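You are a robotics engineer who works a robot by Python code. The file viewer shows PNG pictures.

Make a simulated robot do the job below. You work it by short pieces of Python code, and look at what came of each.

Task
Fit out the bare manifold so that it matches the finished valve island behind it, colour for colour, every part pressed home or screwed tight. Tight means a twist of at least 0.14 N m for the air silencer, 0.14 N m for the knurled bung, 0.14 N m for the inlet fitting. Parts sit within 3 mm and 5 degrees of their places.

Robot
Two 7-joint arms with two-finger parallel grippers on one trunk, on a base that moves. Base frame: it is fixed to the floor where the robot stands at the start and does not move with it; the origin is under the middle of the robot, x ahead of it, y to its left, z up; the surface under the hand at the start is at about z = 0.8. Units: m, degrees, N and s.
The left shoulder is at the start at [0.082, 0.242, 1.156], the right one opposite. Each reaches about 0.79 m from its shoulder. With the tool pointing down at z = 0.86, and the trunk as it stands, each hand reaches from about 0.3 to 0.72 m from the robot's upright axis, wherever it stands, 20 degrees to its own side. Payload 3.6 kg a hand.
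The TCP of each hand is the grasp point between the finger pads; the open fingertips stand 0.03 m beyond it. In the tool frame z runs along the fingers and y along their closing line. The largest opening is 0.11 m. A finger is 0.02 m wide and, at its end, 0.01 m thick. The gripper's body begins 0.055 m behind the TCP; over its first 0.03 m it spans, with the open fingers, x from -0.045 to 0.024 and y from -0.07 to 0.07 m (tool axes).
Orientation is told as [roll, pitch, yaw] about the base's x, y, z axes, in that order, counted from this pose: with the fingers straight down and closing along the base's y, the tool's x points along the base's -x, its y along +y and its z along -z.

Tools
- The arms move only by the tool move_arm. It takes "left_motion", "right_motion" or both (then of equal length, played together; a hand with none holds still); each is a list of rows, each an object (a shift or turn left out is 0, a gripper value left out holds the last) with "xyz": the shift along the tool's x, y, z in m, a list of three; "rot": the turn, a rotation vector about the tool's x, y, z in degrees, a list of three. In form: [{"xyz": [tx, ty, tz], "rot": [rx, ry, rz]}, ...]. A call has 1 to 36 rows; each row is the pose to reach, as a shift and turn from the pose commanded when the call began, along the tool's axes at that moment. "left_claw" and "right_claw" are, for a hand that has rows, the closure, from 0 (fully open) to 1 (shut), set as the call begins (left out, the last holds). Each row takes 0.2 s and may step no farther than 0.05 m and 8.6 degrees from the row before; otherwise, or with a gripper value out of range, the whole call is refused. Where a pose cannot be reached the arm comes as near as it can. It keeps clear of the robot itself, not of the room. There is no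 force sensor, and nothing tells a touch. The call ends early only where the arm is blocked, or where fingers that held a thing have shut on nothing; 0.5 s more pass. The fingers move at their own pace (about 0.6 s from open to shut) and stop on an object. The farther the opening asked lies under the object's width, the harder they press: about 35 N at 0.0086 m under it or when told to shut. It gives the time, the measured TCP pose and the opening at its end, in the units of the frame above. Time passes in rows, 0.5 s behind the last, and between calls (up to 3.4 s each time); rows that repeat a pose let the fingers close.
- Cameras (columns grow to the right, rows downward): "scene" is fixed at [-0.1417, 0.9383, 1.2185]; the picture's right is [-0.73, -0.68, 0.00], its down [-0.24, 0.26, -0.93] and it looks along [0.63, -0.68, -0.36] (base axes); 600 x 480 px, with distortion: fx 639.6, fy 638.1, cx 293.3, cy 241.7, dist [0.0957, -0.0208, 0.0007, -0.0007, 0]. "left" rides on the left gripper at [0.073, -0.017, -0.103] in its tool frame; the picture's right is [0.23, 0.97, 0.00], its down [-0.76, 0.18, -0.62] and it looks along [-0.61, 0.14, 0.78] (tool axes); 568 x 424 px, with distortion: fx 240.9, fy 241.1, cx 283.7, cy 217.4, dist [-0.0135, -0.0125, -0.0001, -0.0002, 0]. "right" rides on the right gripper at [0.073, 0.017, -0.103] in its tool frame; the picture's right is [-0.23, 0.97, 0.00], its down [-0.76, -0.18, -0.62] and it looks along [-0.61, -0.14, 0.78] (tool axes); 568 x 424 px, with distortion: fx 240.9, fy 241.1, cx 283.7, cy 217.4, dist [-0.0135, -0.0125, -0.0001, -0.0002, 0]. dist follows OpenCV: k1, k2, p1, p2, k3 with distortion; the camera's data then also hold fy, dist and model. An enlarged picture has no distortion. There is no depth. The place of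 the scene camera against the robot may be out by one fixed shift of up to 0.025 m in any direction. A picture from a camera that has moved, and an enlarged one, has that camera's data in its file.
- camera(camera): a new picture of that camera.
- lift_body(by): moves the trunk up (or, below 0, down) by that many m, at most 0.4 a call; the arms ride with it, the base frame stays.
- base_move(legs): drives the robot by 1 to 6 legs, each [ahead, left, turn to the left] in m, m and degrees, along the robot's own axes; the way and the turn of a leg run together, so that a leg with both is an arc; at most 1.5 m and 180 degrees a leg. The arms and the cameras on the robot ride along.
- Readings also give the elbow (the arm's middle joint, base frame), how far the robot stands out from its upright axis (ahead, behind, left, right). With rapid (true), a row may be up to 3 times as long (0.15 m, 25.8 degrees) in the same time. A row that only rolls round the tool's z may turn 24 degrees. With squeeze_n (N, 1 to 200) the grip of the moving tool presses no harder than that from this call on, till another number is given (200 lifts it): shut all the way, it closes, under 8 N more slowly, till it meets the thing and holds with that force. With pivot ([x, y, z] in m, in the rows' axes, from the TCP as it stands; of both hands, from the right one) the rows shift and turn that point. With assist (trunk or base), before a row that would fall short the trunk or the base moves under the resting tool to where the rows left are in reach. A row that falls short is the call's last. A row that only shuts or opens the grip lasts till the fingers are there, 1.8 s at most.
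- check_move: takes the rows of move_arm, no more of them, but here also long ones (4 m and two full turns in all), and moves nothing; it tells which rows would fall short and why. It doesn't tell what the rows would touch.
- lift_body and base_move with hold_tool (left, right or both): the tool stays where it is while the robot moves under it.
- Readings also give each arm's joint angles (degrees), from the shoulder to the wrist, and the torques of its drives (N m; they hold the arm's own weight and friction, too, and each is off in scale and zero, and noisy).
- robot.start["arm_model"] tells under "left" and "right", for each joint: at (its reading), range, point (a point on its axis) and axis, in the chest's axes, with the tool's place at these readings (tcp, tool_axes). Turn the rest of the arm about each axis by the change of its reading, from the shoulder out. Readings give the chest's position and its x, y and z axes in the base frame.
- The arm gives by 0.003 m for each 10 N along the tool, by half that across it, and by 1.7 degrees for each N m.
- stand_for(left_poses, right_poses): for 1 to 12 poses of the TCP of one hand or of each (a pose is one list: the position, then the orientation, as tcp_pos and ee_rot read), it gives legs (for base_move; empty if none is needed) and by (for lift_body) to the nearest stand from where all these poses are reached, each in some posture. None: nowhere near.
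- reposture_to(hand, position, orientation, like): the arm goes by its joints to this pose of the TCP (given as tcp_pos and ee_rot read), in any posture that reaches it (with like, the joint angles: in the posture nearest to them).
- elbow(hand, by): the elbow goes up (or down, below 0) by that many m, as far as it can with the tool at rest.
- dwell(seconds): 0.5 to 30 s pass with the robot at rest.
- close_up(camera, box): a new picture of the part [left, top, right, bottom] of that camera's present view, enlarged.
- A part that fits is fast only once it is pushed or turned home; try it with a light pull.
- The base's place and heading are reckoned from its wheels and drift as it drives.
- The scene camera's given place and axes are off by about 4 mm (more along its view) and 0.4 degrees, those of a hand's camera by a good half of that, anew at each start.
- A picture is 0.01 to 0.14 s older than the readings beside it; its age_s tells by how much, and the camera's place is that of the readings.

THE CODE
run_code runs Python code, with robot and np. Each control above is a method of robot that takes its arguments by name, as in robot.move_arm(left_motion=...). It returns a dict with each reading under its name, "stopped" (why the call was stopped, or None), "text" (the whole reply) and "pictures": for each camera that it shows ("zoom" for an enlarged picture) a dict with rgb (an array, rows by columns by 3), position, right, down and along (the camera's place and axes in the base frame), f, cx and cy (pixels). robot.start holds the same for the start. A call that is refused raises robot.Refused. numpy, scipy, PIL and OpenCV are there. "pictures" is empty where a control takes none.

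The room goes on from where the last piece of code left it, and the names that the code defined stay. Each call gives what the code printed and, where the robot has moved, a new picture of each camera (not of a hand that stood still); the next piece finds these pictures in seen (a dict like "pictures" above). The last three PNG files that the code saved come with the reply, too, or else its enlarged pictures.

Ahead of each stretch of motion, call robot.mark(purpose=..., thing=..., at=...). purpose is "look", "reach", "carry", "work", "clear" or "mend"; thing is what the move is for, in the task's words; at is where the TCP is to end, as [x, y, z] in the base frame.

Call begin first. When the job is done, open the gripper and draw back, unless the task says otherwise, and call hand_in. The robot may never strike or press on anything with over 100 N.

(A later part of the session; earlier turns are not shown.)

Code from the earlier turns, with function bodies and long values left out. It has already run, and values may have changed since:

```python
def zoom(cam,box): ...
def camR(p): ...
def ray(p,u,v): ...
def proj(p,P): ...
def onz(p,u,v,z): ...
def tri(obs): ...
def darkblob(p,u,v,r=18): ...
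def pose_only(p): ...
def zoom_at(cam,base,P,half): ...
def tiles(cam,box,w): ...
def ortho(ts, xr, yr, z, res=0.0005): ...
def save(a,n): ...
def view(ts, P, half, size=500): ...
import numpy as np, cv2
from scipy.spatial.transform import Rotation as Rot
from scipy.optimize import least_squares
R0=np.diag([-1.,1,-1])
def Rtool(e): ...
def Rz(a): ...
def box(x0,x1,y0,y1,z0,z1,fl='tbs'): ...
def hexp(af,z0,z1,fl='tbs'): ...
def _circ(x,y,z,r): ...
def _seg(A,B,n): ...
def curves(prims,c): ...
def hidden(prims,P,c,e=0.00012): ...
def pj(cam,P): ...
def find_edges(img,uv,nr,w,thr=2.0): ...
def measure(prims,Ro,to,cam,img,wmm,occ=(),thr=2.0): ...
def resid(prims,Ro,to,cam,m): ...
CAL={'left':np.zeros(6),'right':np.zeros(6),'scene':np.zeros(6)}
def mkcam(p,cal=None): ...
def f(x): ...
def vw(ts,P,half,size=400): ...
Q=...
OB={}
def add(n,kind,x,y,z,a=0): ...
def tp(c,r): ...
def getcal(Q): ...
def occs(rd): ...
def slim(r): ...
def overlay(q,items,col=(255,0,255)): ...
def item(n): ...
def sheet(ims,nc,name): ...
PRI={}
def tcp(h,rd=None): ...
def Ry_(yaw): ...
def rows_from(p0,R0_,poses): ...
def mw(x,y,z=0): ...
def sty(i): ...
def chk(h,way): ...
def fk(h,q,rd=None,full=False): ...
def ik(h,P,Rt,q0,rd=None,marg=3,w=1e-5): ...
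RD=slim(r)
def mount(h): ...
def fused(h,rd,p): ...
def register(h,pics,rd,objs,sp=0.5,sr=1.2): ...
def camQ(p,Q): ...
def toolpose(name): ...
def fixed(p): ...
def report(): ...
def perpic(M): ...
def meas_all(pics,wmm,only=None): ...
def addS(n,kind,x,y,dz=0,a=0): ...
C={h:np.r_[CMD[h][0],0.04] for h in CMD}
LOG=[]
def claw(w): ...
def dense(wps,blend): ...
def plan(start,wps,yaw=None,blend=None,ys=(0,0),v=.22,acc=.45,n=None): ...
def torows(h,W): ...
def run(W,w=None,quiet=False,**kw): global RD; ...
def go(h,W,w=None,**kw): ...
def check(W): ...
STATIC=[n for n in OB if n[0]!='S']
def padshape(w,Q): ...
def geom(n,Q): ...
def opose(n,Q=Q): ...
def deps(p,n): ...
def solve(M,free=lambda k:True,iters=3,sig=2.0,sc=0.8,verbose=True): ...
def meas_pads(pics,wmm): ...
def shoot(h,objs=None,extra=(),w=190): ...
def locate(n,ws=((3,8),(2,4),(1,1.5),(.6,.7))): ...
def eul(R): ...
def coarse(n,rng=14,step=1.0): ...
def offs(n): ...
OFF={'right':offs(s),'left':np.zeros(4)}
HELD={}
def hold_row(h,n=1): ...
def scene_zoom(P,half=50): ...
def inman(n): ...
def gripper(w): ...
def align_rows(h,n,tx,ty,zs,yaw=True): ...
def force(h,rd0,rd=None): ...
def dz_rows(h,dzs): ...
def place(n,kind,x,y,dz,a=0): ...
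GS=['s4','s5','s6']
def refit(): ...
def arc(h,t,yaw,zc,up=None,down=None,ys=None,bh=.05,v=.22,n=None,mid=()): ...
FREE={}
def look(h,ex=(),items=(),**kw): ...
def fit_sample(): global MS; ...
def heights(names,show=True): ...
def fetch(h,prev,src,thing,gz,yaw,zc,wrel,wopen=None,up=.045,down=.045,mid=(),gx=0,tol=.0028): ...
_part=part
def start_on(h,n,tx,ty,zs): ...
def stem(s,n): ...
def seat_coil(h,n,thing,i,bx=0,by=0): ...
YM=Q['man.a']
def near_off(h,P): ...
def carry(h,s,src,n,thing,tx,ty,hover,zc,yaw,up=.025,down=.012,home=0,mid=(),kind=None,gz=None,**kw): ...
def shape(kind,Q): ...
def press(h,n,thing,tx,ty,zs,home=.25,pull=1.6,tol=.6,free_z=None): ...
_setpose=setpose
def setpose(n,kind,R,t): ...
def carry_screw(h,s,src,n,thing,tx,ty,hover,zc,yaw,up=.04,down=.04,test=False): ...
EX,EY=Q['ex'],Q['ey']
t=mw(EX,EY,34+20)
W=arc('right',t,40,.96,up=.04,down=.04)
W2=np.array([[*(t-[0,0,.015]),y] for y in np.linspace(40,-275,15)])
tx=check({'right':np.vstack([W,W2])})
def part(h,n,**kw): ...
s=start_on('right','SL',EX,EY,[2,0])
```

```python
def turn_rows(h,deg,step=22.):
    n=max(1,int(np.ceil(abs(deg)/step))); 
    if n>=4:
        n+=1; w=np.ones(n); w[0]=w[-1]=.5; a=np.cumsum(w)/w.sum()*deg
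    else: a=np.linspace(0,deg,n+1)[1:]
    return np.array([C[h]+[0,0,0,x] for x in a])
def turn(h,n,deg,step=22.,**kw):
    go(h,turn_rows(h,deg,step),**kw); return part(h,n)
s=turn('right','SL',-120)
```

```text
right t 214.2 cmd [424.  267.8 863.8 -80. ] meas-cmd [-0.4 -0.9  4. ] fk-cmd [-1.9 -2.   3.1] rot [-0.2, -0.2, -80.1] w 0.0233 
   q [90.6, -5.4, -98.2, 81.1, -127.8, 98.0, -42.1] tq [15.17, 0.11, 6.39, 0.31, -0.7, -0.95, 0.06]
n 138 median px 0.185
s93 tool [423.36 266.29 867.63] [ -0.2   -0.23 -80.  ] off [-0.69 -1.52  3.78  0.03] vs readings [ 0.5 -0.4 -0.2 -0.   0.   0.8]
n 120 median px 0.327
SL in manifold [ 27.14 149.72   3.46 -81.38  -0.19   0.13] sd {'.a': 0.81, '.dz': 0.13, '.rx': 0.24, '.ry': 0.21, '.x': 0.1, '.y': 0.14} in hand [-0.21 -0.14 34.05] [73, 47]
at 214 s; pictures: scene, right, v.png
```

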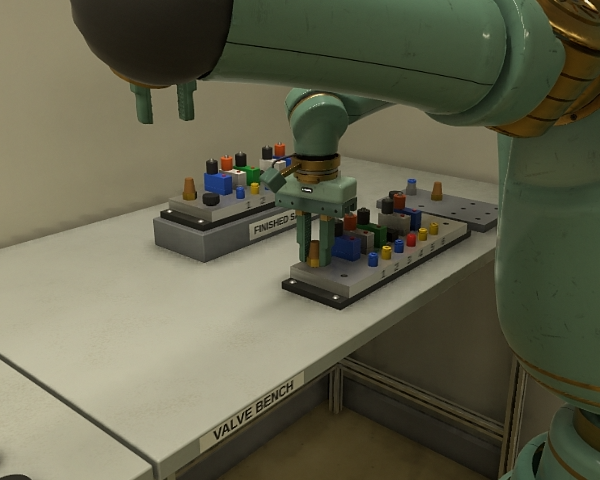

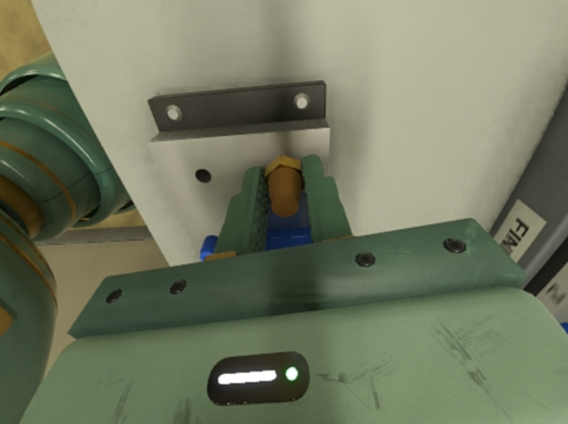

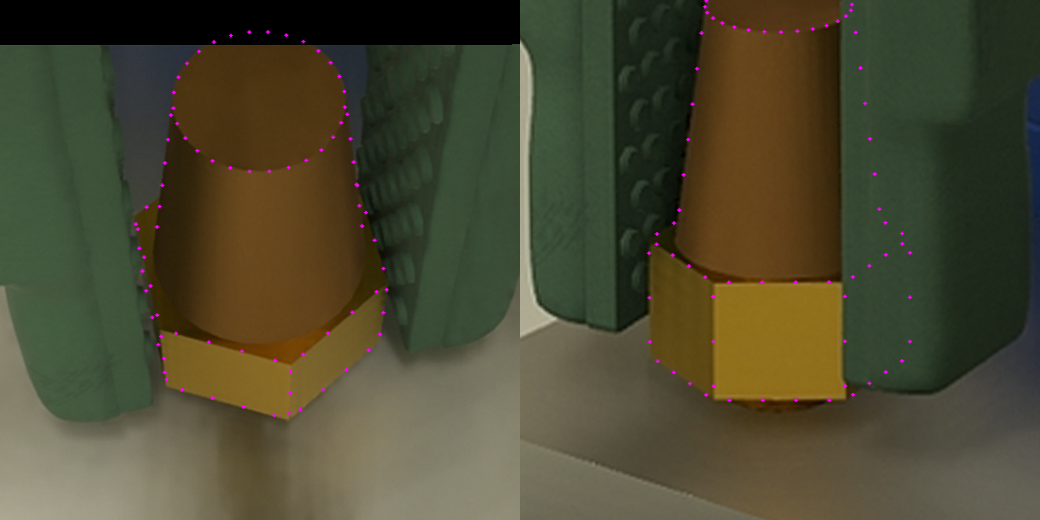

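```python
def screw_state(h,n,tx,ty,da=0,show=True):
    kind=OB[n]; a=Q[n+'.a']+da; dz=Q[n+'.dz']
    _setpose(n,kind,Rz(a),mw(tx,ty,dz)); Q[n+'.a']=a; PRI.pop(n+'.dz',None)
    z=scene_zoom(mw(tx,ty,15)); z['objs']=[m for m in STATIC if m!=n]+[n]
    for w,sc in ((1.8,4),(1,1.5),(.5,.6)):
        M=meas_all([z],w,only=[n]); sd=solve(M,free=lambda k:k in(n+'.dz',n+'.a'),sc=sc,verbose=False)
    print(n,'height %.2f (sd %.2f) angle %.1f  hand yaw %.1f cmd %.1f  t7 %.2f'%(Q[n+'.dz'],sd[n+'.dz'],Q[n+'.a']-Q['man.a'],RD[h+'_ee_rot'][2],C[h][3],RD[h+'_joint torques'][6]),len(M[0][2]['idx']))
    if show: save(overlay(vw([z],mw(tx,ty,15),.03,420),[item(n)]),'v.png')
    return Q[n+'.dz']
screw_state('right','SL',EX,EY)
go('right',turn_rows('right',-180)); print(RD['right_elbow']); screw_state('right','SL',EX,EY,-180)
```

```text
SL height 3.55 (sd 0.11) angle -80.8  hand yaw -80.1 cmd -80.0  t7 0.06 47
right t 216.5 cmd [ 424.   267.8  863.8 -260. ] meas-cmd [-0.9 -1.7  2.5] fk-cmd [ 0.1 -2.5  3.3] rot [0.0, 0.0, 100.0] w 0.0233 
   q [82.4, -4.8, -88.6, 81.5, -143.2, 109.9, 130.5] tq [15.67, -1.86, 6.98, 1.45, -0.54, -0.84, 0.07]
[0.3747, -0.0191, 1.0634]
SL height 3.05 (sd 0.10) angle -260.3  hand yaw 100.0 cmd -260.0  t7 0.07 49
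at 216 s; pictures: scene, right, v.png
```

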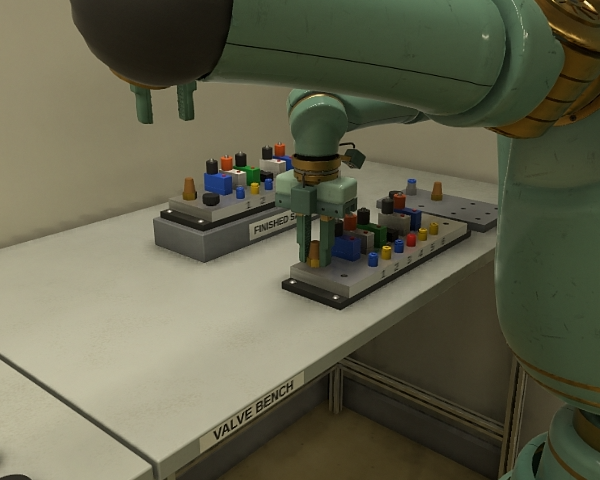

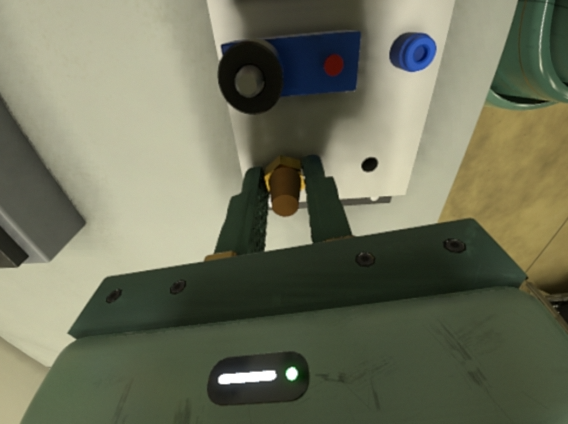

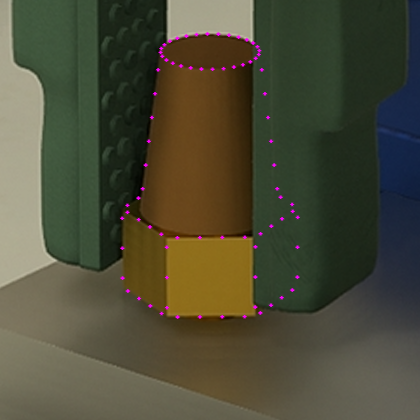

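```python
def stroke(h,n,tx,ty,back,fwd,wopen=.033,**kw):
    go(h,np.vstack([hold_row(h),turn_rows(h,back,23)]),wopen,quiet=True)
    go(h,np.vstack([hold_row(h),turn_rows(h,-fwd,23)]),0.,quiet=True,**kw)
    print('w',RD[h+'_width'],'meas-cmd',((tcp(h)[0]-C[h][:3])*1e3).round(1),'q',RD[h+'_joint angles'])
    Q[n+'.dz']-=fwd/360
    return screw_state(h,n,tx,ty,-fwd)
for i in range(3):
    z0=Q['SL.dz']; z=stroke('right','SL',EX,EY,300,300); assert abs(z0-z-.83)<.25
```

```text
w 0.0234 meas-cmd [-1.3  1.5 -0.1] q [83.1, -5.0, -89.9, 81.2, -141.3, 108.1, 132.0]
SL height 2.22 (sd 0.11) angle -560.8  hand yaw 99.7 cmd -260.0  t7 0.06 44
w 0.0236 meas-cmd [-0.9  0.1  0.5] q [83.7, -4.9, -90.4, 81.2, -140.3, 107.5, 132.1]
SL height 1.39 (sd 0.11) angle -861.0  hand yaw 99.9 cmd -260.0  t7 0.06 45
w 0.0232 meas-cmd [-1.3 -1.  -1.5] q [84.3, -4.9, -91.4, 81.1, -138.8, 106.1, 132.9]
SL height 0.55 (sd 0.11) angle -1161.1  hand yaw 100.0 cmd -260.0  t7 0.10 48
at 240 s; pictures: scene, v.png
```

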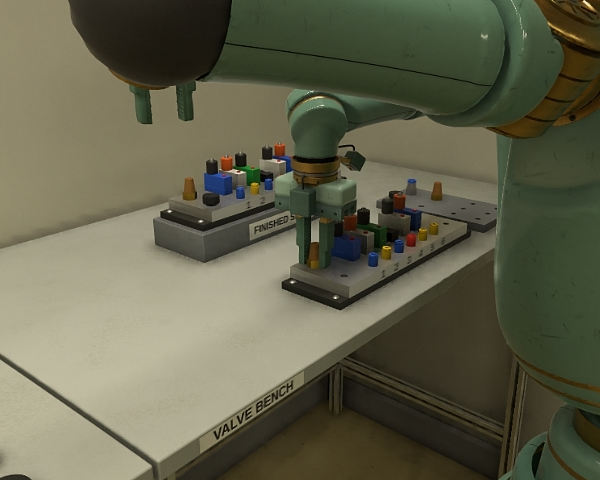

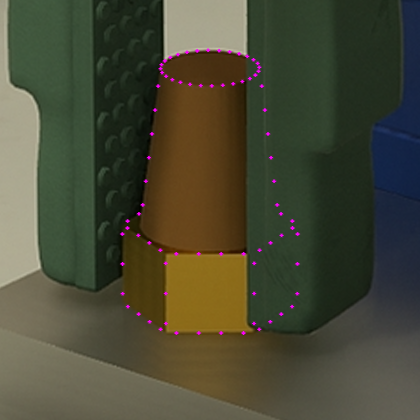

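```python
t7=[rd['right_joint torques'][6] for h,c,rd in LOG if h=='right']; T7=np.mean(t7); print(T7,np.std(t7))
z=stroke('right','SL',EX,EY,300,215,squeeze_n=20)
def step(h,n,tx,ty,d,st=8):
    go(h,turn_rows(h,-d,st),quiet=True); screw_state(h,n,tx,ty,-d); return RD[h+'_joint torques'][6]-T7
tq=RD['right_joint torques'][6]-T7
while tq<.09 and C['right'][3]>-250: tq=step('right','SL',EX,EY,12)
```

```text
0.05634920634920635 0.03372633031494792
w 0.0238 meas-cmd [-2.6 -0.8  0.4] q [93.6, -5.8, -101.9, 81.7, -122.5, 93.4, 56.1]
SL height -0.06 (sd 0.16) angle -1376.0  hand yaw -175.4 cmd -175.0  t7 0.08 32
SL height -0.10 (sd 0.14) angle -1384.8  hand yaw 173.1 cmd -187.0  t7 0.08 35
SL height -0.11 (sd 0.12) angle -1392.4  hand yaw 161.0 cmd -199.0  t7 0.28 39
at 249 s; pictures: scene, right, v.png
```

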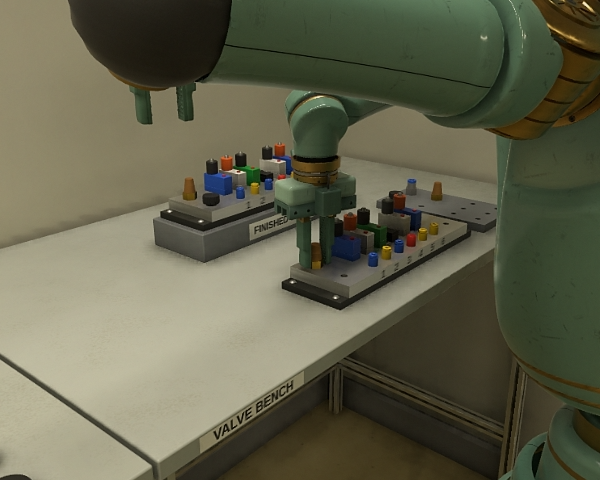

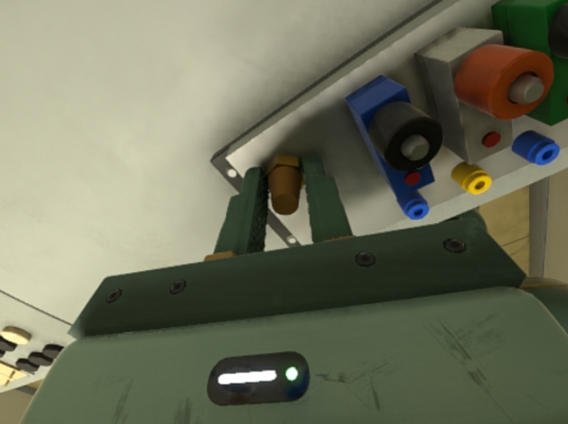

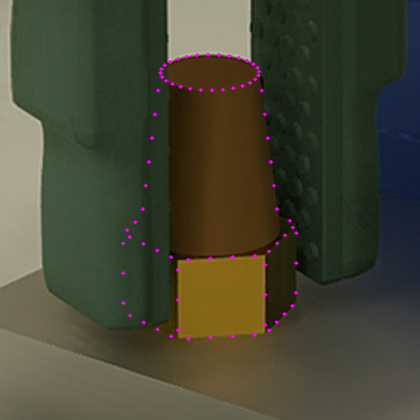

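```python
def hex_in_hand(h,n,show=True):
    kind,Rh,th=HELD[h]; p=zoom(h,[225,115,345,215]); p['cam']=h; p['rd']=RD
    mt,mR=mount(h); c=CAL[h]; cam=(mt+mR@c[:3],mR@Rot.from_rotvec(c[3:]).as_matrix(),p['f'],p['cx'],p['cy'])
    pr=shape(kind,Q); oc=[(gripper(RD[h+'_width']),np.eye(3),np.zeros(3))]; best=None
    for a0 in (-20,-10,0,10,20,30):
        x=np.array([0,0,th[2]*1e3,a0],float)
        for w in (2,1.2,.6):
            m=measure(pr,R0.T@Rz(x[3]),x[:3]*1e-3,cam,p['rgb'],w,oc)
            r=least_squares(lambda x:np.r_[resid(pr,R0.T@Rz(x[3]),x[:3]*1e-3,cam,m),(x[2]-th[2]*1e3)/1.],x,loss='cauchy',f_scale=w*1.5); x=r.x
        sc=(np.abs(r.fun)<.8).sum()
        if best is None or sc>best[0]: best=(sc,x)
    print('in hand',best); x=best[1]
    if show:
        im=p['rgb'].copy(); R=R0.T@Rz(x[3]); c_=(cam[0]-x[:3]*1e-3)@R; P=curves(pr,c_)[0]; P=P[~hidden(pr,P,c_)]
        for u,v in pj(cam,P@R.T+x[:3]*1e-3): cv2.circle(im,(int(u*16),int(v*16)),20,(255,0,255),-1,cv2.LINE_AA,4)
        save(im,'z.png')
    return x
hex_in_hand('right','SL')
r=robot.camera(camera='scene'); print({k:v for k,v in r.items() if 'torq' in k})
```

```text
in hand (np.int64(60), array([ 0.6144,  0.1384, 33.9118,  8.1744]))
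{}
at 249 s; pictures: z.png
```

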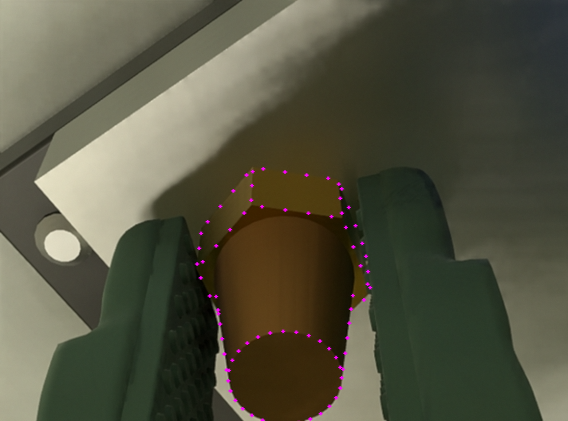

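```python
go('right',np.vstack([hold_row('right'),turn_rows('right',-9,3)]),0.,squeeze_n=29)
screw_state('right','SL',EX,EY,-2); hex_in_hand('right','SL')
```

```text
right t 249.8 cmd [ 424.   267.8  863.8 -208. ] meas-cmd [-0.6 -1.5  0.2] fk-cmd [ 1.1 -1.1 -0.3] rot [0.3, -0.2, 152.4] w 0.0235 
   q [90.2, -5.2, -97.8, 81.3, -128.5, 98.3, 85.3] tq [17.11, -0.56, 7.91, 0.9, -0.17, -0.23, 0.23]
SL height -0.13 (sd 0.10) angle -1394.7  hand yaw 152.4 cmd -208.0  t7 0.23 52
in hand (np.int64(60), array([-0.7053,  0.0817, 34.0638, 14.683 ]))
at 250 s; pictures: scene, right, v.png, z.png
```

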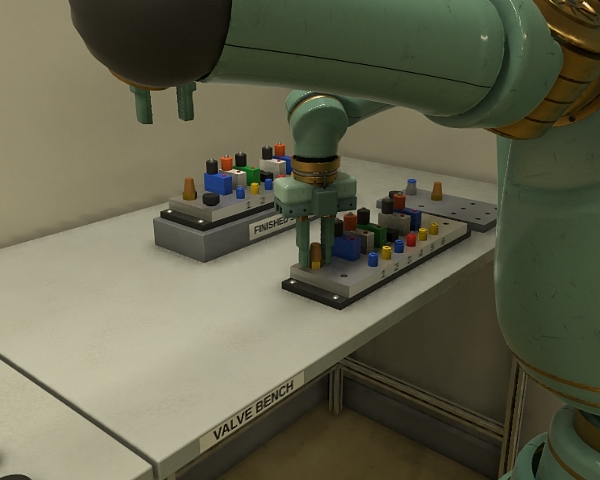

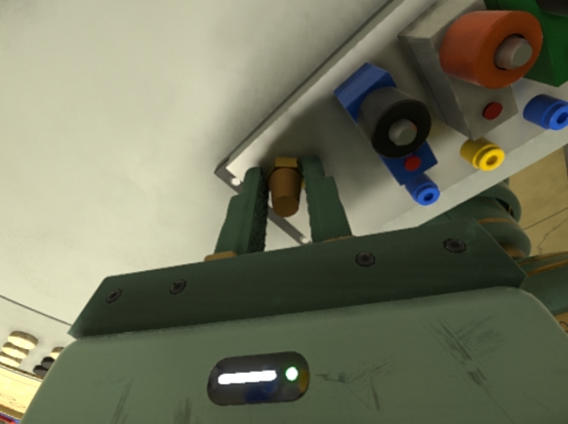

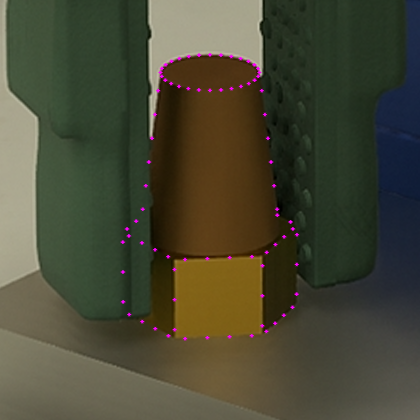

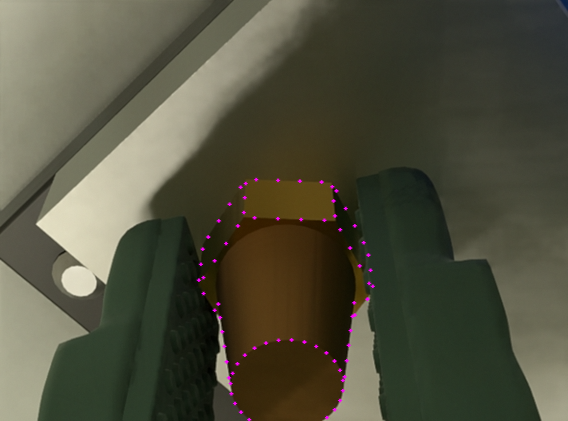

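```python
go('right',np.vstack([hold_row('right'),turn_rows('right',-16,4)]),0.,squeeze_n=200)
screw_state('right','SL',EX,EY,-2); hex_in_hand('right','SL')
```

```text
right t 251.3 cmd [ 424.   267.8  863.8 -224. ] meas-cmd [-1.3 -1.8  1.1] fk-cmd [ 0.7 -1.1 -0.2] rot [0.0, 0.0, 136.6] w 0.0235 
   q [88.8, -5.0, -96.2, 81.7, -131.5, 100.4, 100.5] tq [16.93, -1.7, 8.12, 1.12, 0.02, -0.24, 0.36]
SL height -0.16 (sd 0.10) angle -1401.4  hand yaw 136.6 cmd -224.0  t7 0.36 60
in hand (np.int64(59), array([ 0.0106,  0.0282, 34.5049, 23.6163]))
at 251 s; pictures: scene, right, v.png, z.png
```

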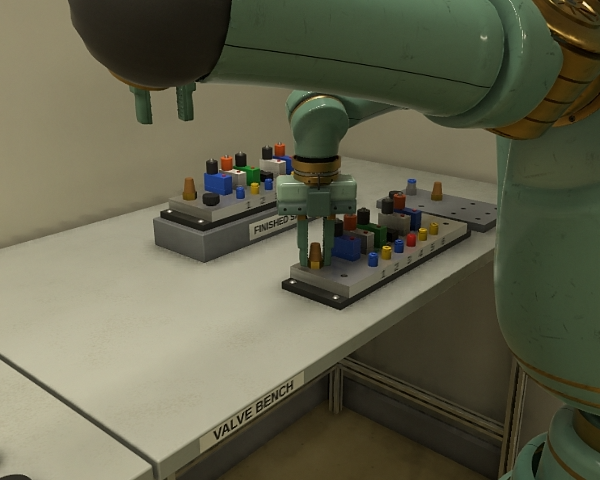

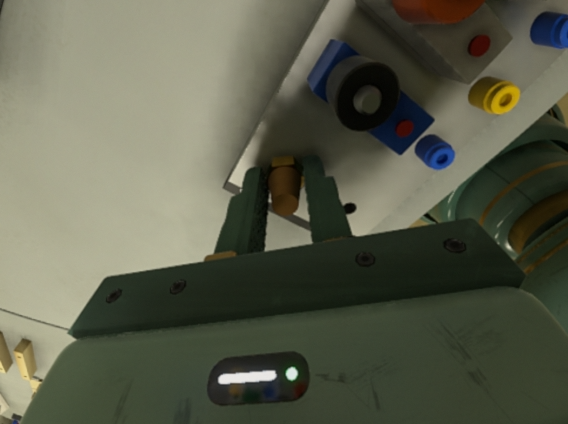

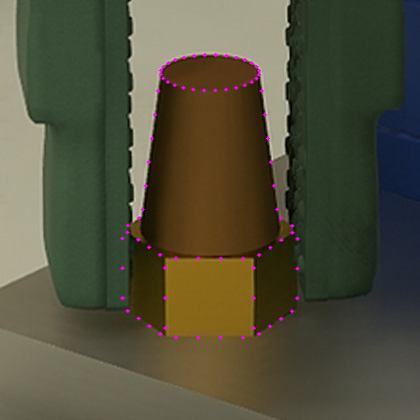

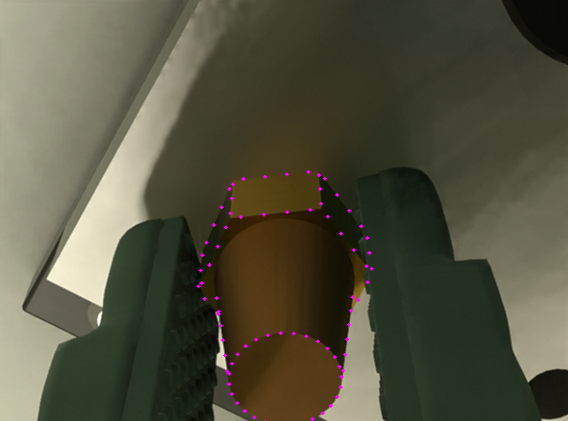

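```python
place('SL','sil',EX,EY,-.16,Q['SL.a']-Q['man.a'])
s=fetch('right','air silencer','bung','knurled bung',.0345,-95,.95,.038,up=.045,down=.035)
s=carry_screw('right',s,'bung','BU','knurled bung',-EX,EY,16,.96,40,up=.04,down=.035)
```

```text
right t 256.6 cmd [ 547.3 -129.4  849.5  -95. ] meas-cmd [-1.9 -0.1 -0.6] fk-cmd [-0.9 -0.5 -1. ] rot [-0.1, 0.0, -95.0] w 0.0385 
   q [100.7, 45.3, -113.0, 85.1, -110.0, 80.0, -68.7] tq [17.61, 1.1, 6.76, -0.4, 0.14, -0.03, 0.01]
n 211 median px 0.193
s94 tool [ 545.53 -130.59  849.48] [ -0.08   0.   -94.98] off [-1.78 -1.21 -0.06 -0.01] vs readings [ 0.5 -1.  -0.   0.1 -0.6  0.8]
bung in tool frame [ 0.24  1.6  33.57]
right t 261.8 cmd [369.8 265.6 878.9  40. ] meas-cmd [-0.2  1.3  0.3] fk-cmd [ 1.5  1.2 -0.3] rot [0.0, -0.3, 39.8] w 0.0265 
   q [106.1, -8.2, -111.5, 93.8, -107.9, 79.5, -142.6] tq [15.51, 2.4, 6.71, -0.19, 0.04, -0.07, 0.1]
n 1215 median px 0.426
s95 tool [369.84 265.99 878.97] [-0.01 -0.15 39.96] off [0.08 0.38 0.09 0.  ] vs readings [-0.1 -0.3 -0.2 -0.4  2.   1.8]
n 60 median px 0.467
BU in manifold [-26.27 151.16  15.26 133.33   0.12  -0.13] sd {'.dz': 0.21, '.rx': 0.29, '.ry': 0.28, '.x': 0.14, '.y': 0.14} in hand [ 0.26 -0.04 33.59] [32, 28]
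target -26.99 150.0
at 262 s; pictures: scene, right, v.png
```

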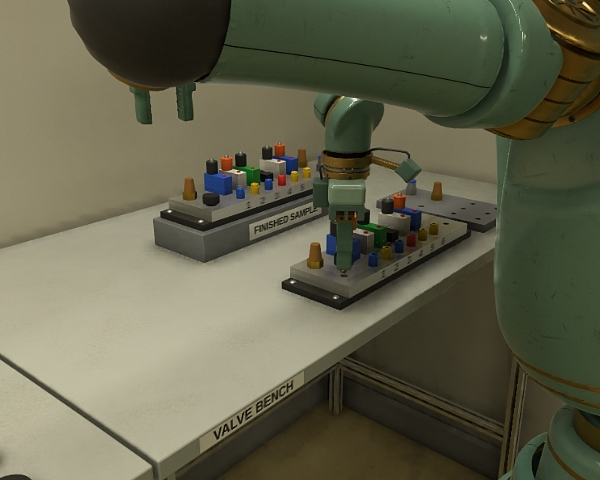

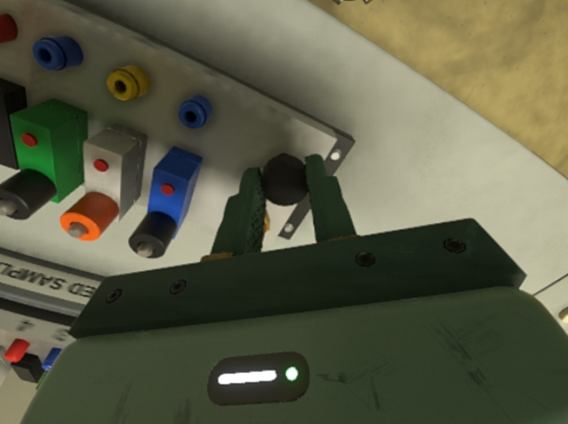

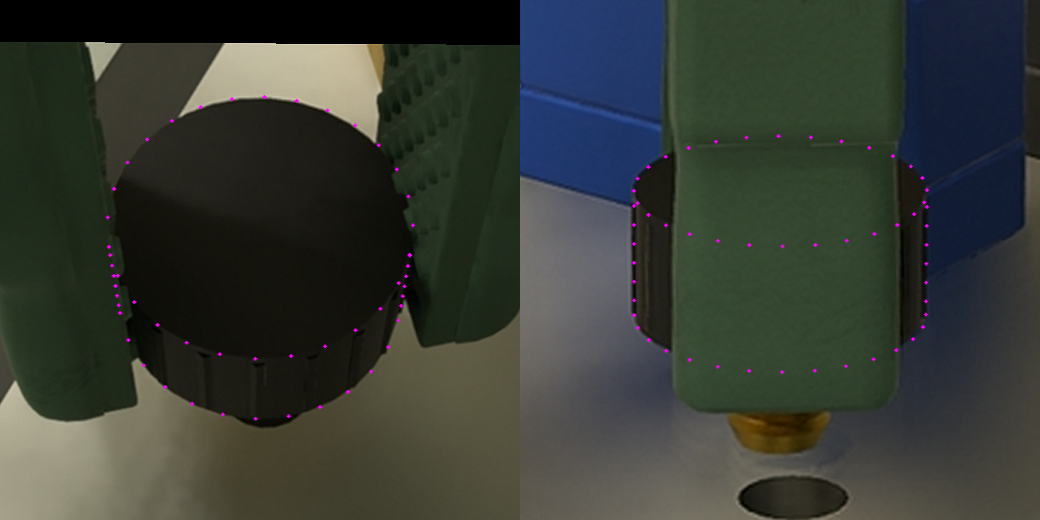

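```python
robot.mark(purpose='work',thing='knurled bung',at=list(mw(-EX,EY,33.5)))
s=start_on('right','BU',-EX+.2,EY+.4,[12.5,10,7,4,1.5])
assert 3<inman('BU')[2]<5
z0=screw_state('right','BU',-EX,EY)
go('right',turn_rows('right',-320,23)); z=screw_state('right','BU',-EX,EY,-320); print(RD['right_elbow'])
```

```text
force [2.3 2.  7.2]
n 997 median px 0.388
s96 tool [369.1  264.8  867.64] [-0.05 -0.2  39.92] off [-0.15 -0.03  2.52 -0.03] vs readings [-0.2 -1.2  0.3  0.   1.5  1. ]
n 65 median px 0.491
BU in manifold [-27.03 150.02   3.82 133.3    0.09  -0.19] sd {'.dz': 0.19, '.rx': 0.29, '.ry': 0.29, '.x': 0.14, '.y': 0.13} in hand [ 0.26  0.01 33.71] [37, 28]
BU height 3.84 (sd 0.26) angle 133.3  hand yaw 39.8 cmd 40.0  t7 0.09 29
right t 266.6 cmd [ 369.3  264.8  865.1 -280. ] meas-cmd [-1.3 -0.6  1.1] fk-cmd [-0.4  0.4  1.6] rot [-0.1, -0.1, 79.9] w 0.0265 
   q [79.0, -3.6, -88.4, 93.3, -149.1, 115.0, 157.9] tq [13.26, -1.04, 5.6, 2.17, 0.21, 0.32, 0.11]
BU height 2.98 (sd 0.17) angle -186.7  hand yaw 79.9 cmd -280.0  t7 0.11 24
[0.3694, -0.0229, 1.0474]
at 267 s; pictures: scene, right, v.png
```

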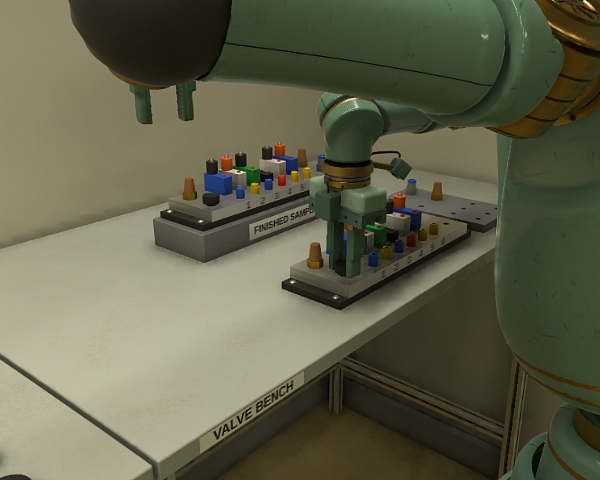

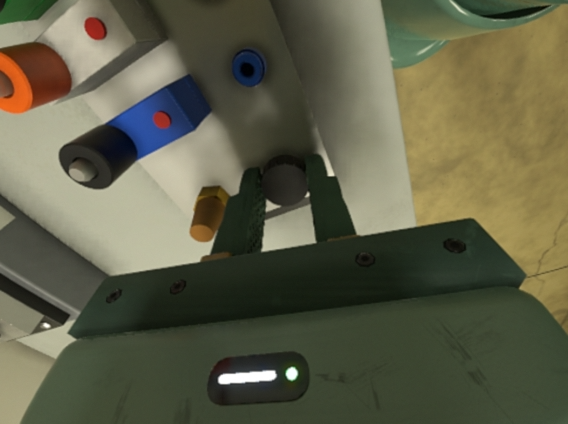

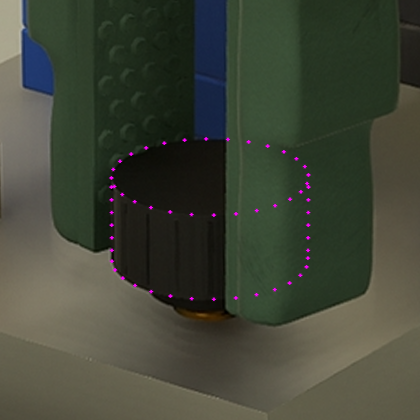

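```python
for i in range(3):
    z0=Q['BU.dz']; z=stroke('right','BU',-EX,EY,320,320,wopen=.037); assert abs(z0-z-.89)<.3
def finish(h,n,tx,ty,back,left,wopen,over=14):
    go(h,np.vstack([hold_row(h),turn_rows(h,back,23)]),wopen,quiet=True)
    A=turn_rows(h,-(left-24),23); B=np.array([A[-1]-[0,0,0,a] for a in np.linspace(0,24+over,9)[1:]])
    go(h,np.vstack([hold_row(h),A,B]),0.); Q[n+'.dz']-=left/360
    return screw_state(h,n,tx,ty,-left)
finish('right','BU',-EX,EY,220,160,.037)
```

```text
w 0.0266 meas-cmd [-0.4 -0.7 -1.5] q [79.9, -3.6, -89.5, 92.9, -147.0, 113.4, 158.8]
BU height 2.06 (sd 0.16) angle -506.7  hand yaw 79.8 cmd -280.0  t7 0.04 26
w 0.0264 meas-cmd [ 0.1 -1.2 -0.1] q [80.3, -3.6, -90.0, 93.0, -146.3, 112.8, 159.3]
BU height 1.18 (sd 0.15) angle -826.7  hand yaw 79.9 cmd -280.0  t7 0.05 27
w 0.0264 meas-cmd [ 0.5 -0.6 -1.3] q [81.4, -3.6, -91.0, 93.1, -144.6, 111.3, 160.6]
BU height 0.29 (sd 0.16) angle -1146.7  hand yaw 79.8 cmd -280.0  t7 0.09 27
right t 296.5 cmd [ 369.3  264.8  865.1 -234. ] meas-cmd [ 1.2 -0.8 -0.2] fk-cmd [ 0.3 -0.3  0.1] rot [-0.1, -0.1, 126.7] w 0.027 
   q [88.4, -3.9, -97.3, 93.5, -133.6, 101.5, 120.5] tq [15.32, -0.97, 7.33, 1.25, 0.27, 0.63, 0.53]
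BU height -0.18 (sd 0.12) angle -1306.7  hand yaw 126.7 cmd -234.0  t7 0.53 37
at 296 s; pictures: scene, right, v.png
```

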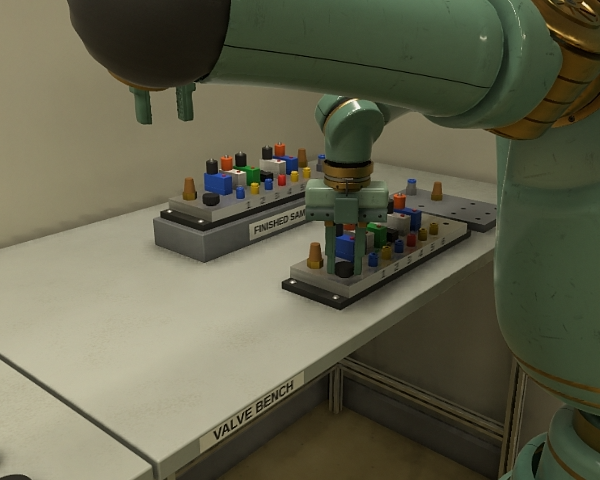

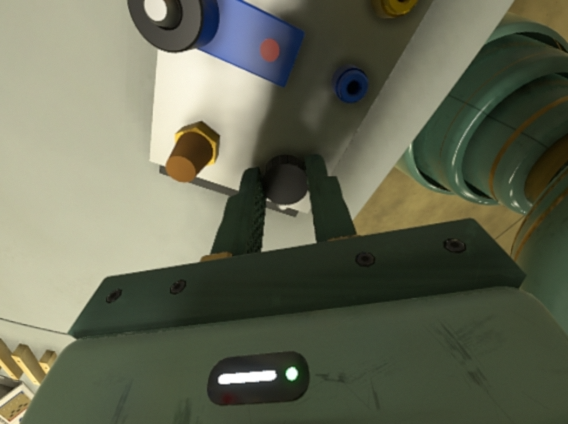

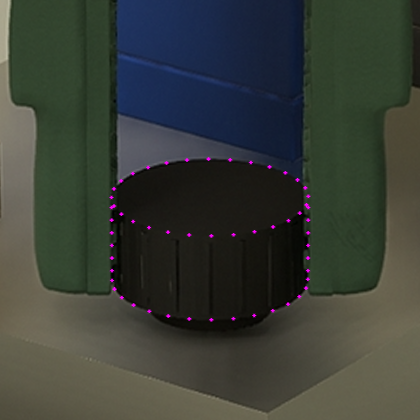

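```python
place('BU','bung',-EX,EY,-.2)
s=fetch('right','knurled bung','s2','second air silencer',.0338,Q['s2.a']-120,.955,.035,up=.05,down=.045)
t=mw(EX,-EY,34+16); W=arc('right',t,YM,.91,up=.02,down=.01); W2=np.array([[*(t-[0,0,.015]),y] for y in np.linspace(YM,YM-300,12)])
tx=check({'right':np.vstack([W,W2])}); print(tx); assert tx.startswith('every')
s=carry_screw('right',s,'s2','SR','second air silencer',EX,-EY,16,.91,YM,up=.02,down=.008)
```

```text
right t 301.5 cmd [ 489.2 -191.1  848.9 -118.6] meas-cmd [-2.9 -1.2  1. ] fk-cmd [-1.7 -0.3  0.6] rot [-0.1, -0.2, -118.7] w 0.0355 
   q [103.5, 60.0, -116.1, 98.0, -114.1, 79.2, -45.9] tq [14.92, 0.45, 6.83, -0.12, 0.08, -0.07, 0.01]
n 488 median px 0.217
s97 tool [ 487.23 -191.84  849.72] [  -0.06   -0.18 -118.67] off [-1.98 -0.76  0.86 -0.12] vs readings [ 1.  -0.7 -0.6  0.4 -0.7  0.1]
s2 in tool frame [ 0.61  1.59 33.81]
every row is in reach
right t 305.8 cmd [432.7 -32.8 879.    1.6] meas-cmd [-0.7 -1.6 -0.9] fk-cmd [-0.5 -1.  -0. ] rot [0.0, 0.1, 1.8] w 0.0236 
   q [111.3, 43.8, -121.3, 116.9, -114.9, 77.4, -132.1] tq [15.53, 0.41, 6.51, 0.58, 0.05, -0.04, 0.08]
n 1064 median px 0.364
s98 tool [432.26 -33.45 879.17] [-0.04  0.11  1.78] off [-0.45 -0.63  0.19  0.17] vs readings [ 0.6  0.9 -0.1  0.   0.5 -0.1]
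n 84 median px 0.211
SR in manifold [  27.31 -149.73   15.9   120.4    -0.09    0.1 ] sd {'.a': 1.0, '.dz': 0.24, '.rx': 0.24, '.ry': 0.24, '.x': 0.15, '.y': 0.13} in hand [ 0.5   0.06 33.17] [57, 27]
target 26.99 -150.0
at 306 s; pictures: scene, right, v.png
```

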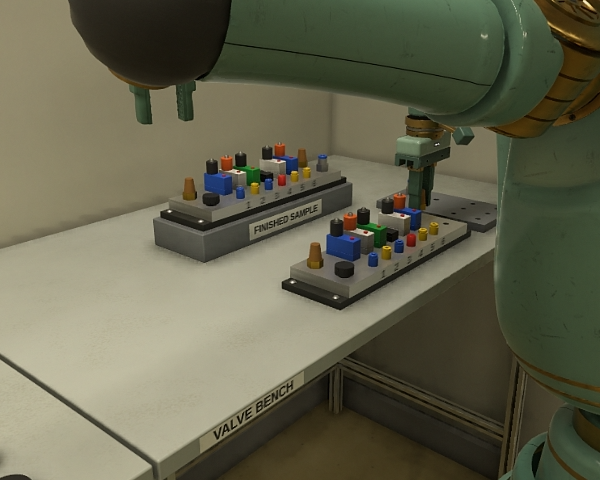

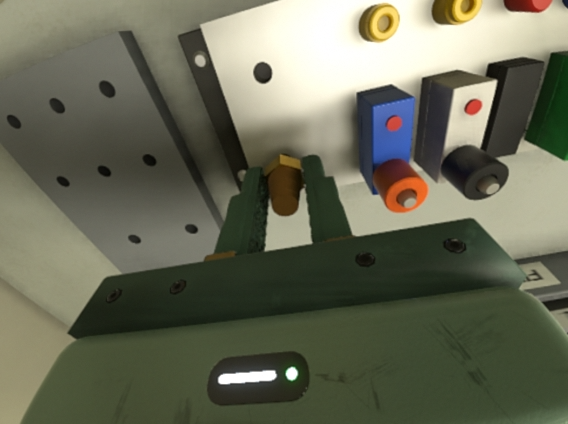

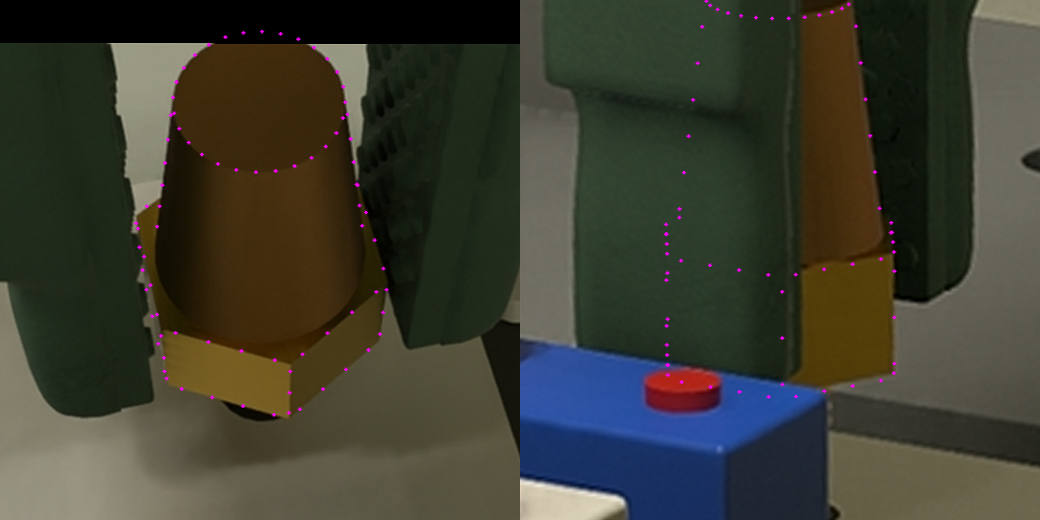

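```python
robot.mark(purpose='work',thing='second air silencer',at=list(mw(EX,-EY,33.5)))
s=start_on('right','SR',EX,-EY,[12.5,9.5,6.5,3.5,1.0])
assert 3<inman('SR')[2]<5
go('right',turn_rows('right',-300,23)); Q['SR.dz']-=.83; z=screw_state('right','SR',EX,-EY,-300); print(RD['right_elbow'])
```

```text
force [0.3 1.  5.2]
n 1014 median px 0.467
s99 tool [431.97 -33.68 867.47] [0.09 0.08 1.64] off [-0.43 -0.59  3.39  0.04] vs readings [ 0.4 -0.4 -0.   0.8  0.3  0.3]
n 100 median px 0.245
SR in manifold [  26.97 -149.92    3.92  120.01    0.02    0.02] sd {'.a': 0.9, '.dz': 0.19, '.rx': 0.22, '.ry': 0.24, '.x': 0.14, '.y': 0.12} in hand [ 0.55  0.03 33.44] [70, 30]
right t 310.5 cmd [ 432.4  -33.1  864.1 -298.4] meas-cmd [-0.5  1.4  3.5] fk-cmd [-0.5  0.3  1.9] rot [0.0, 0.1, 61.9] w 0.0236 
   q [72.2, 47.6, -75.5, 116.4, -146.3, 112.8, 147.1] tq [11.89, 3.22, 5.09, 1.54, -0.05, 0.19, 0.06]
SR height 3.05 (sd 0.29) angle -187.1  hand yaw 61.9 cmd -298.4  t7 0.06 16
[0.2915, -0.2859, 1.0535]
at 310 s; pictures: scene, right, v.png
```

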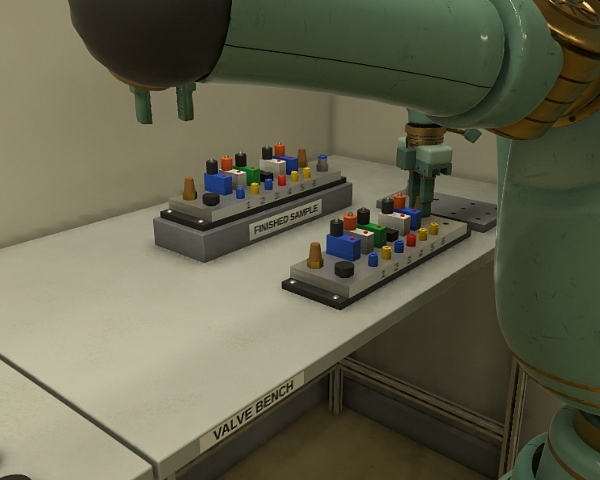

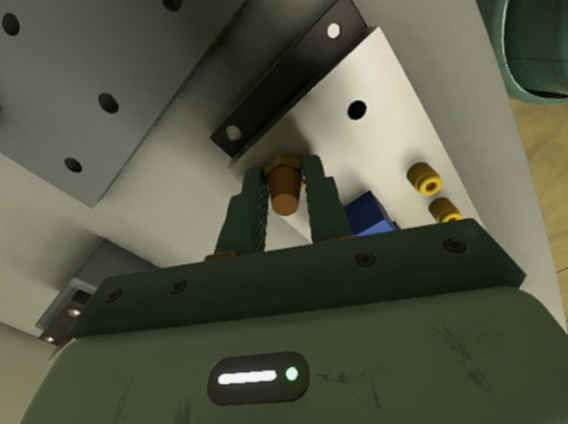

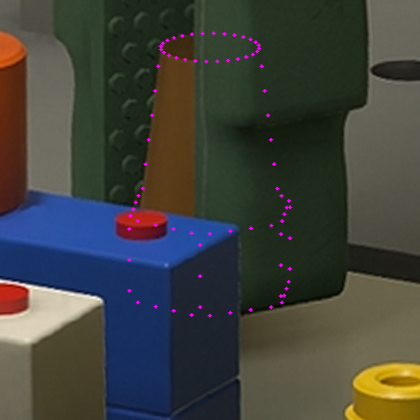

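```python
Q['SR.a']=Q['man.a']-180
for i in range(3):
    z0=Q['SR.dz']; a0=Q['SR.a']; z=stroke('right','SR',EX,-EY,300,300); Q['SR.a']=a0-300; assert abs(z0-z-.83)<.35
finish('right','SR',EX,-EY,300,240,.033); hex_in_hand('right','SR')
```

```text
w 0.0237 meas-cmd [-1.8  0.1 -1.4] q [72.7, 47.8, -76.6, 116.2, -145.4, 111.5, 148.4]
SR height 2.23 (sd 0.25) angle -482.1  hand yaw 61.3 cmd -298.4  t7 0.06 17
w 0.0237 meas-cmd [-2.  -0.2 -1.9] q [72.9, 47.8, -77.3, 116.0, -145.3, 110.9, 148.8]
SR height 1.38 (sd 0.25) angle -780.0  hand yaw 61.2 cmd -298.4  t7 0.06 16
w 0.0237 meas-cmd [-1.8 -1.3 -1. ] q [73.0, 48.0, -77.0, 116.3, -145.2, 111.1, 148.5]
SR height 0.57 (sd 0.22) angle -1080.0  hand yaw 61.5 cmd -298.4  t7 0.08 17
right t 342.4 cmd [ 432.4  -33.1  864.1 -252.4] meas-cmd [-1.2 -1.1 -0.9] fk-cmd [-0.3 -0.8  0.7] rot [0.1, -0.2, 108.3] w 0.0237 
   q [79.7, 48.5, -85.3, 116.0, -139.3, 104.5, 106.2] tq [15.18, 1.9, 7.76, 1.42, -0.14, -0.02, 0.41]
SR height -0.13 (sd 0.13) angle -1320.0  hand yaw 108.3 cmd -252.4  t7 0.41 41
in hand (np.int64(64), array([-0.2647,  0.1161, 34.2032, 13.1476]))
at 342 s; pictures: scene, right, v.png, z.png
```

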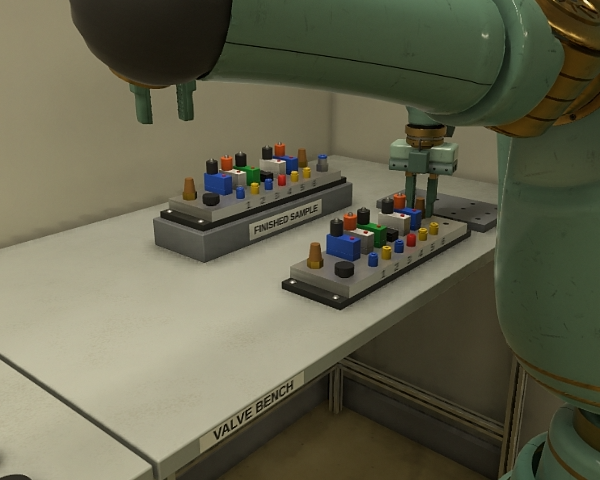

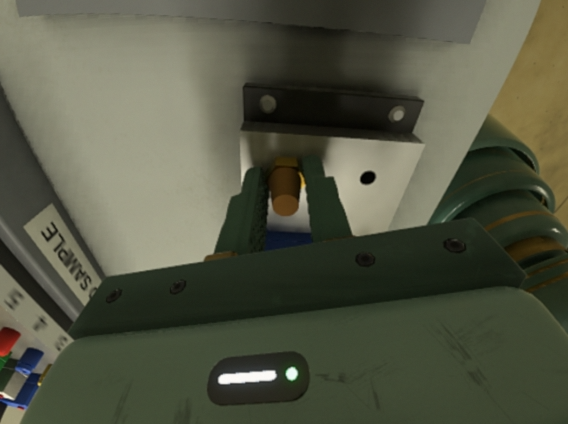

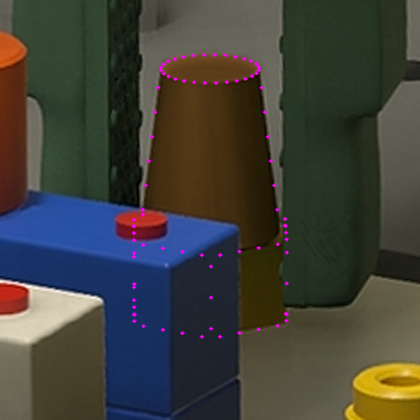

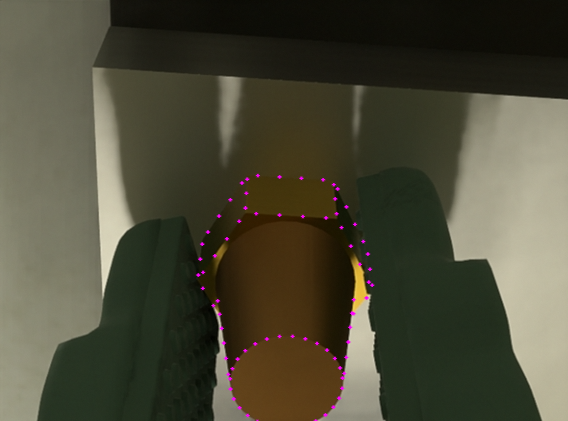

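```python
place('SR','sil',EX,-EY,-.16,0)
s=fetch('right','second air silencer','inlet','inlet fitting',.034,Q['inlet.a']-120,.92,.036,up=.038,down=.035)
t=mw(-EX,-EY,34+16); W=arc('right',t,YM,.93,up=.02,down=.022); W2=np.array([[*(t-[0,0,.015]),y] for y in np.linspace(YM,YM-300,12)])
tx=check({'right':np.vstack([W,W2])}); print(tx); assert tx.startswith('every')
s=carry_screw('right',s,'inlet','IN','inlet fitting',-EX,-EY,16,.93,YM,up=.02,down=.022)
```

```text
right t 347.4 cmd [ 549.6 -189.4  849.2 -118.3] meas-cmd [-2.8 -0.7  0.2] fk-cmd [-1.2 -0.8  0.8] rot [-0.3, 0.1, -118.5] w 0.0356 
   q [92.5, 51.6, -100.6, 80.4, -117.1, 87.0, -57.6] tq [17.25, 2.35, 6.92, 0.57, -0.01, -0.08, 0.07]
n 286 median px 0.409
s100 tool [ 548.37 -190.05  849.68] [  -0.2     0.   -118.38] off [-1.28 -0.64  0.48 -0.12] vs readings [ 1.4 -0.7 -0.4 -0.4 -0.8  0.5]
inlet in tool frame [-0.15  0.64 33.77]
every row is in reach
right t 352.1 cmd [377.9 -34.4 879.    1.6] meas-cmd [-0.4 -0.7 -1.7] fk-cmd [-0.5 -0.1  0.6] rot [-0.1, 0.1, 1.5] w 0.0246 
   q [104.2, 50.5, -113.9, 129.1, -126.2, 86.1, -126.8] tq [14.13, 0.94, 6.04, 1.38, 0.13, 0.07, 0.06]
n 865 median px 0.275
s101 tool [377.3  -34.83 878.84] [-0.13  0.11  1.53] off [-0.63 -0.42 -0.17 -0.04] vs readings [ 0.3 -0.2  0.2 -0.1  0.4  0.4]
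n 136 median px 0.421
IN in manifold [ -26.87 -149.69   15.29  119.8    -0.12    0.02] sd {'.a': 0.97, '.dz': 0.17, '.rx': 0.25, '.ry': 0.25, '.x': 0.14, '.y': 0.13} in hand [-0.3   0.   33.43] [100, 36]
target -26.99 -150.0
at 352 s; pictures: scene, right, v.png
```

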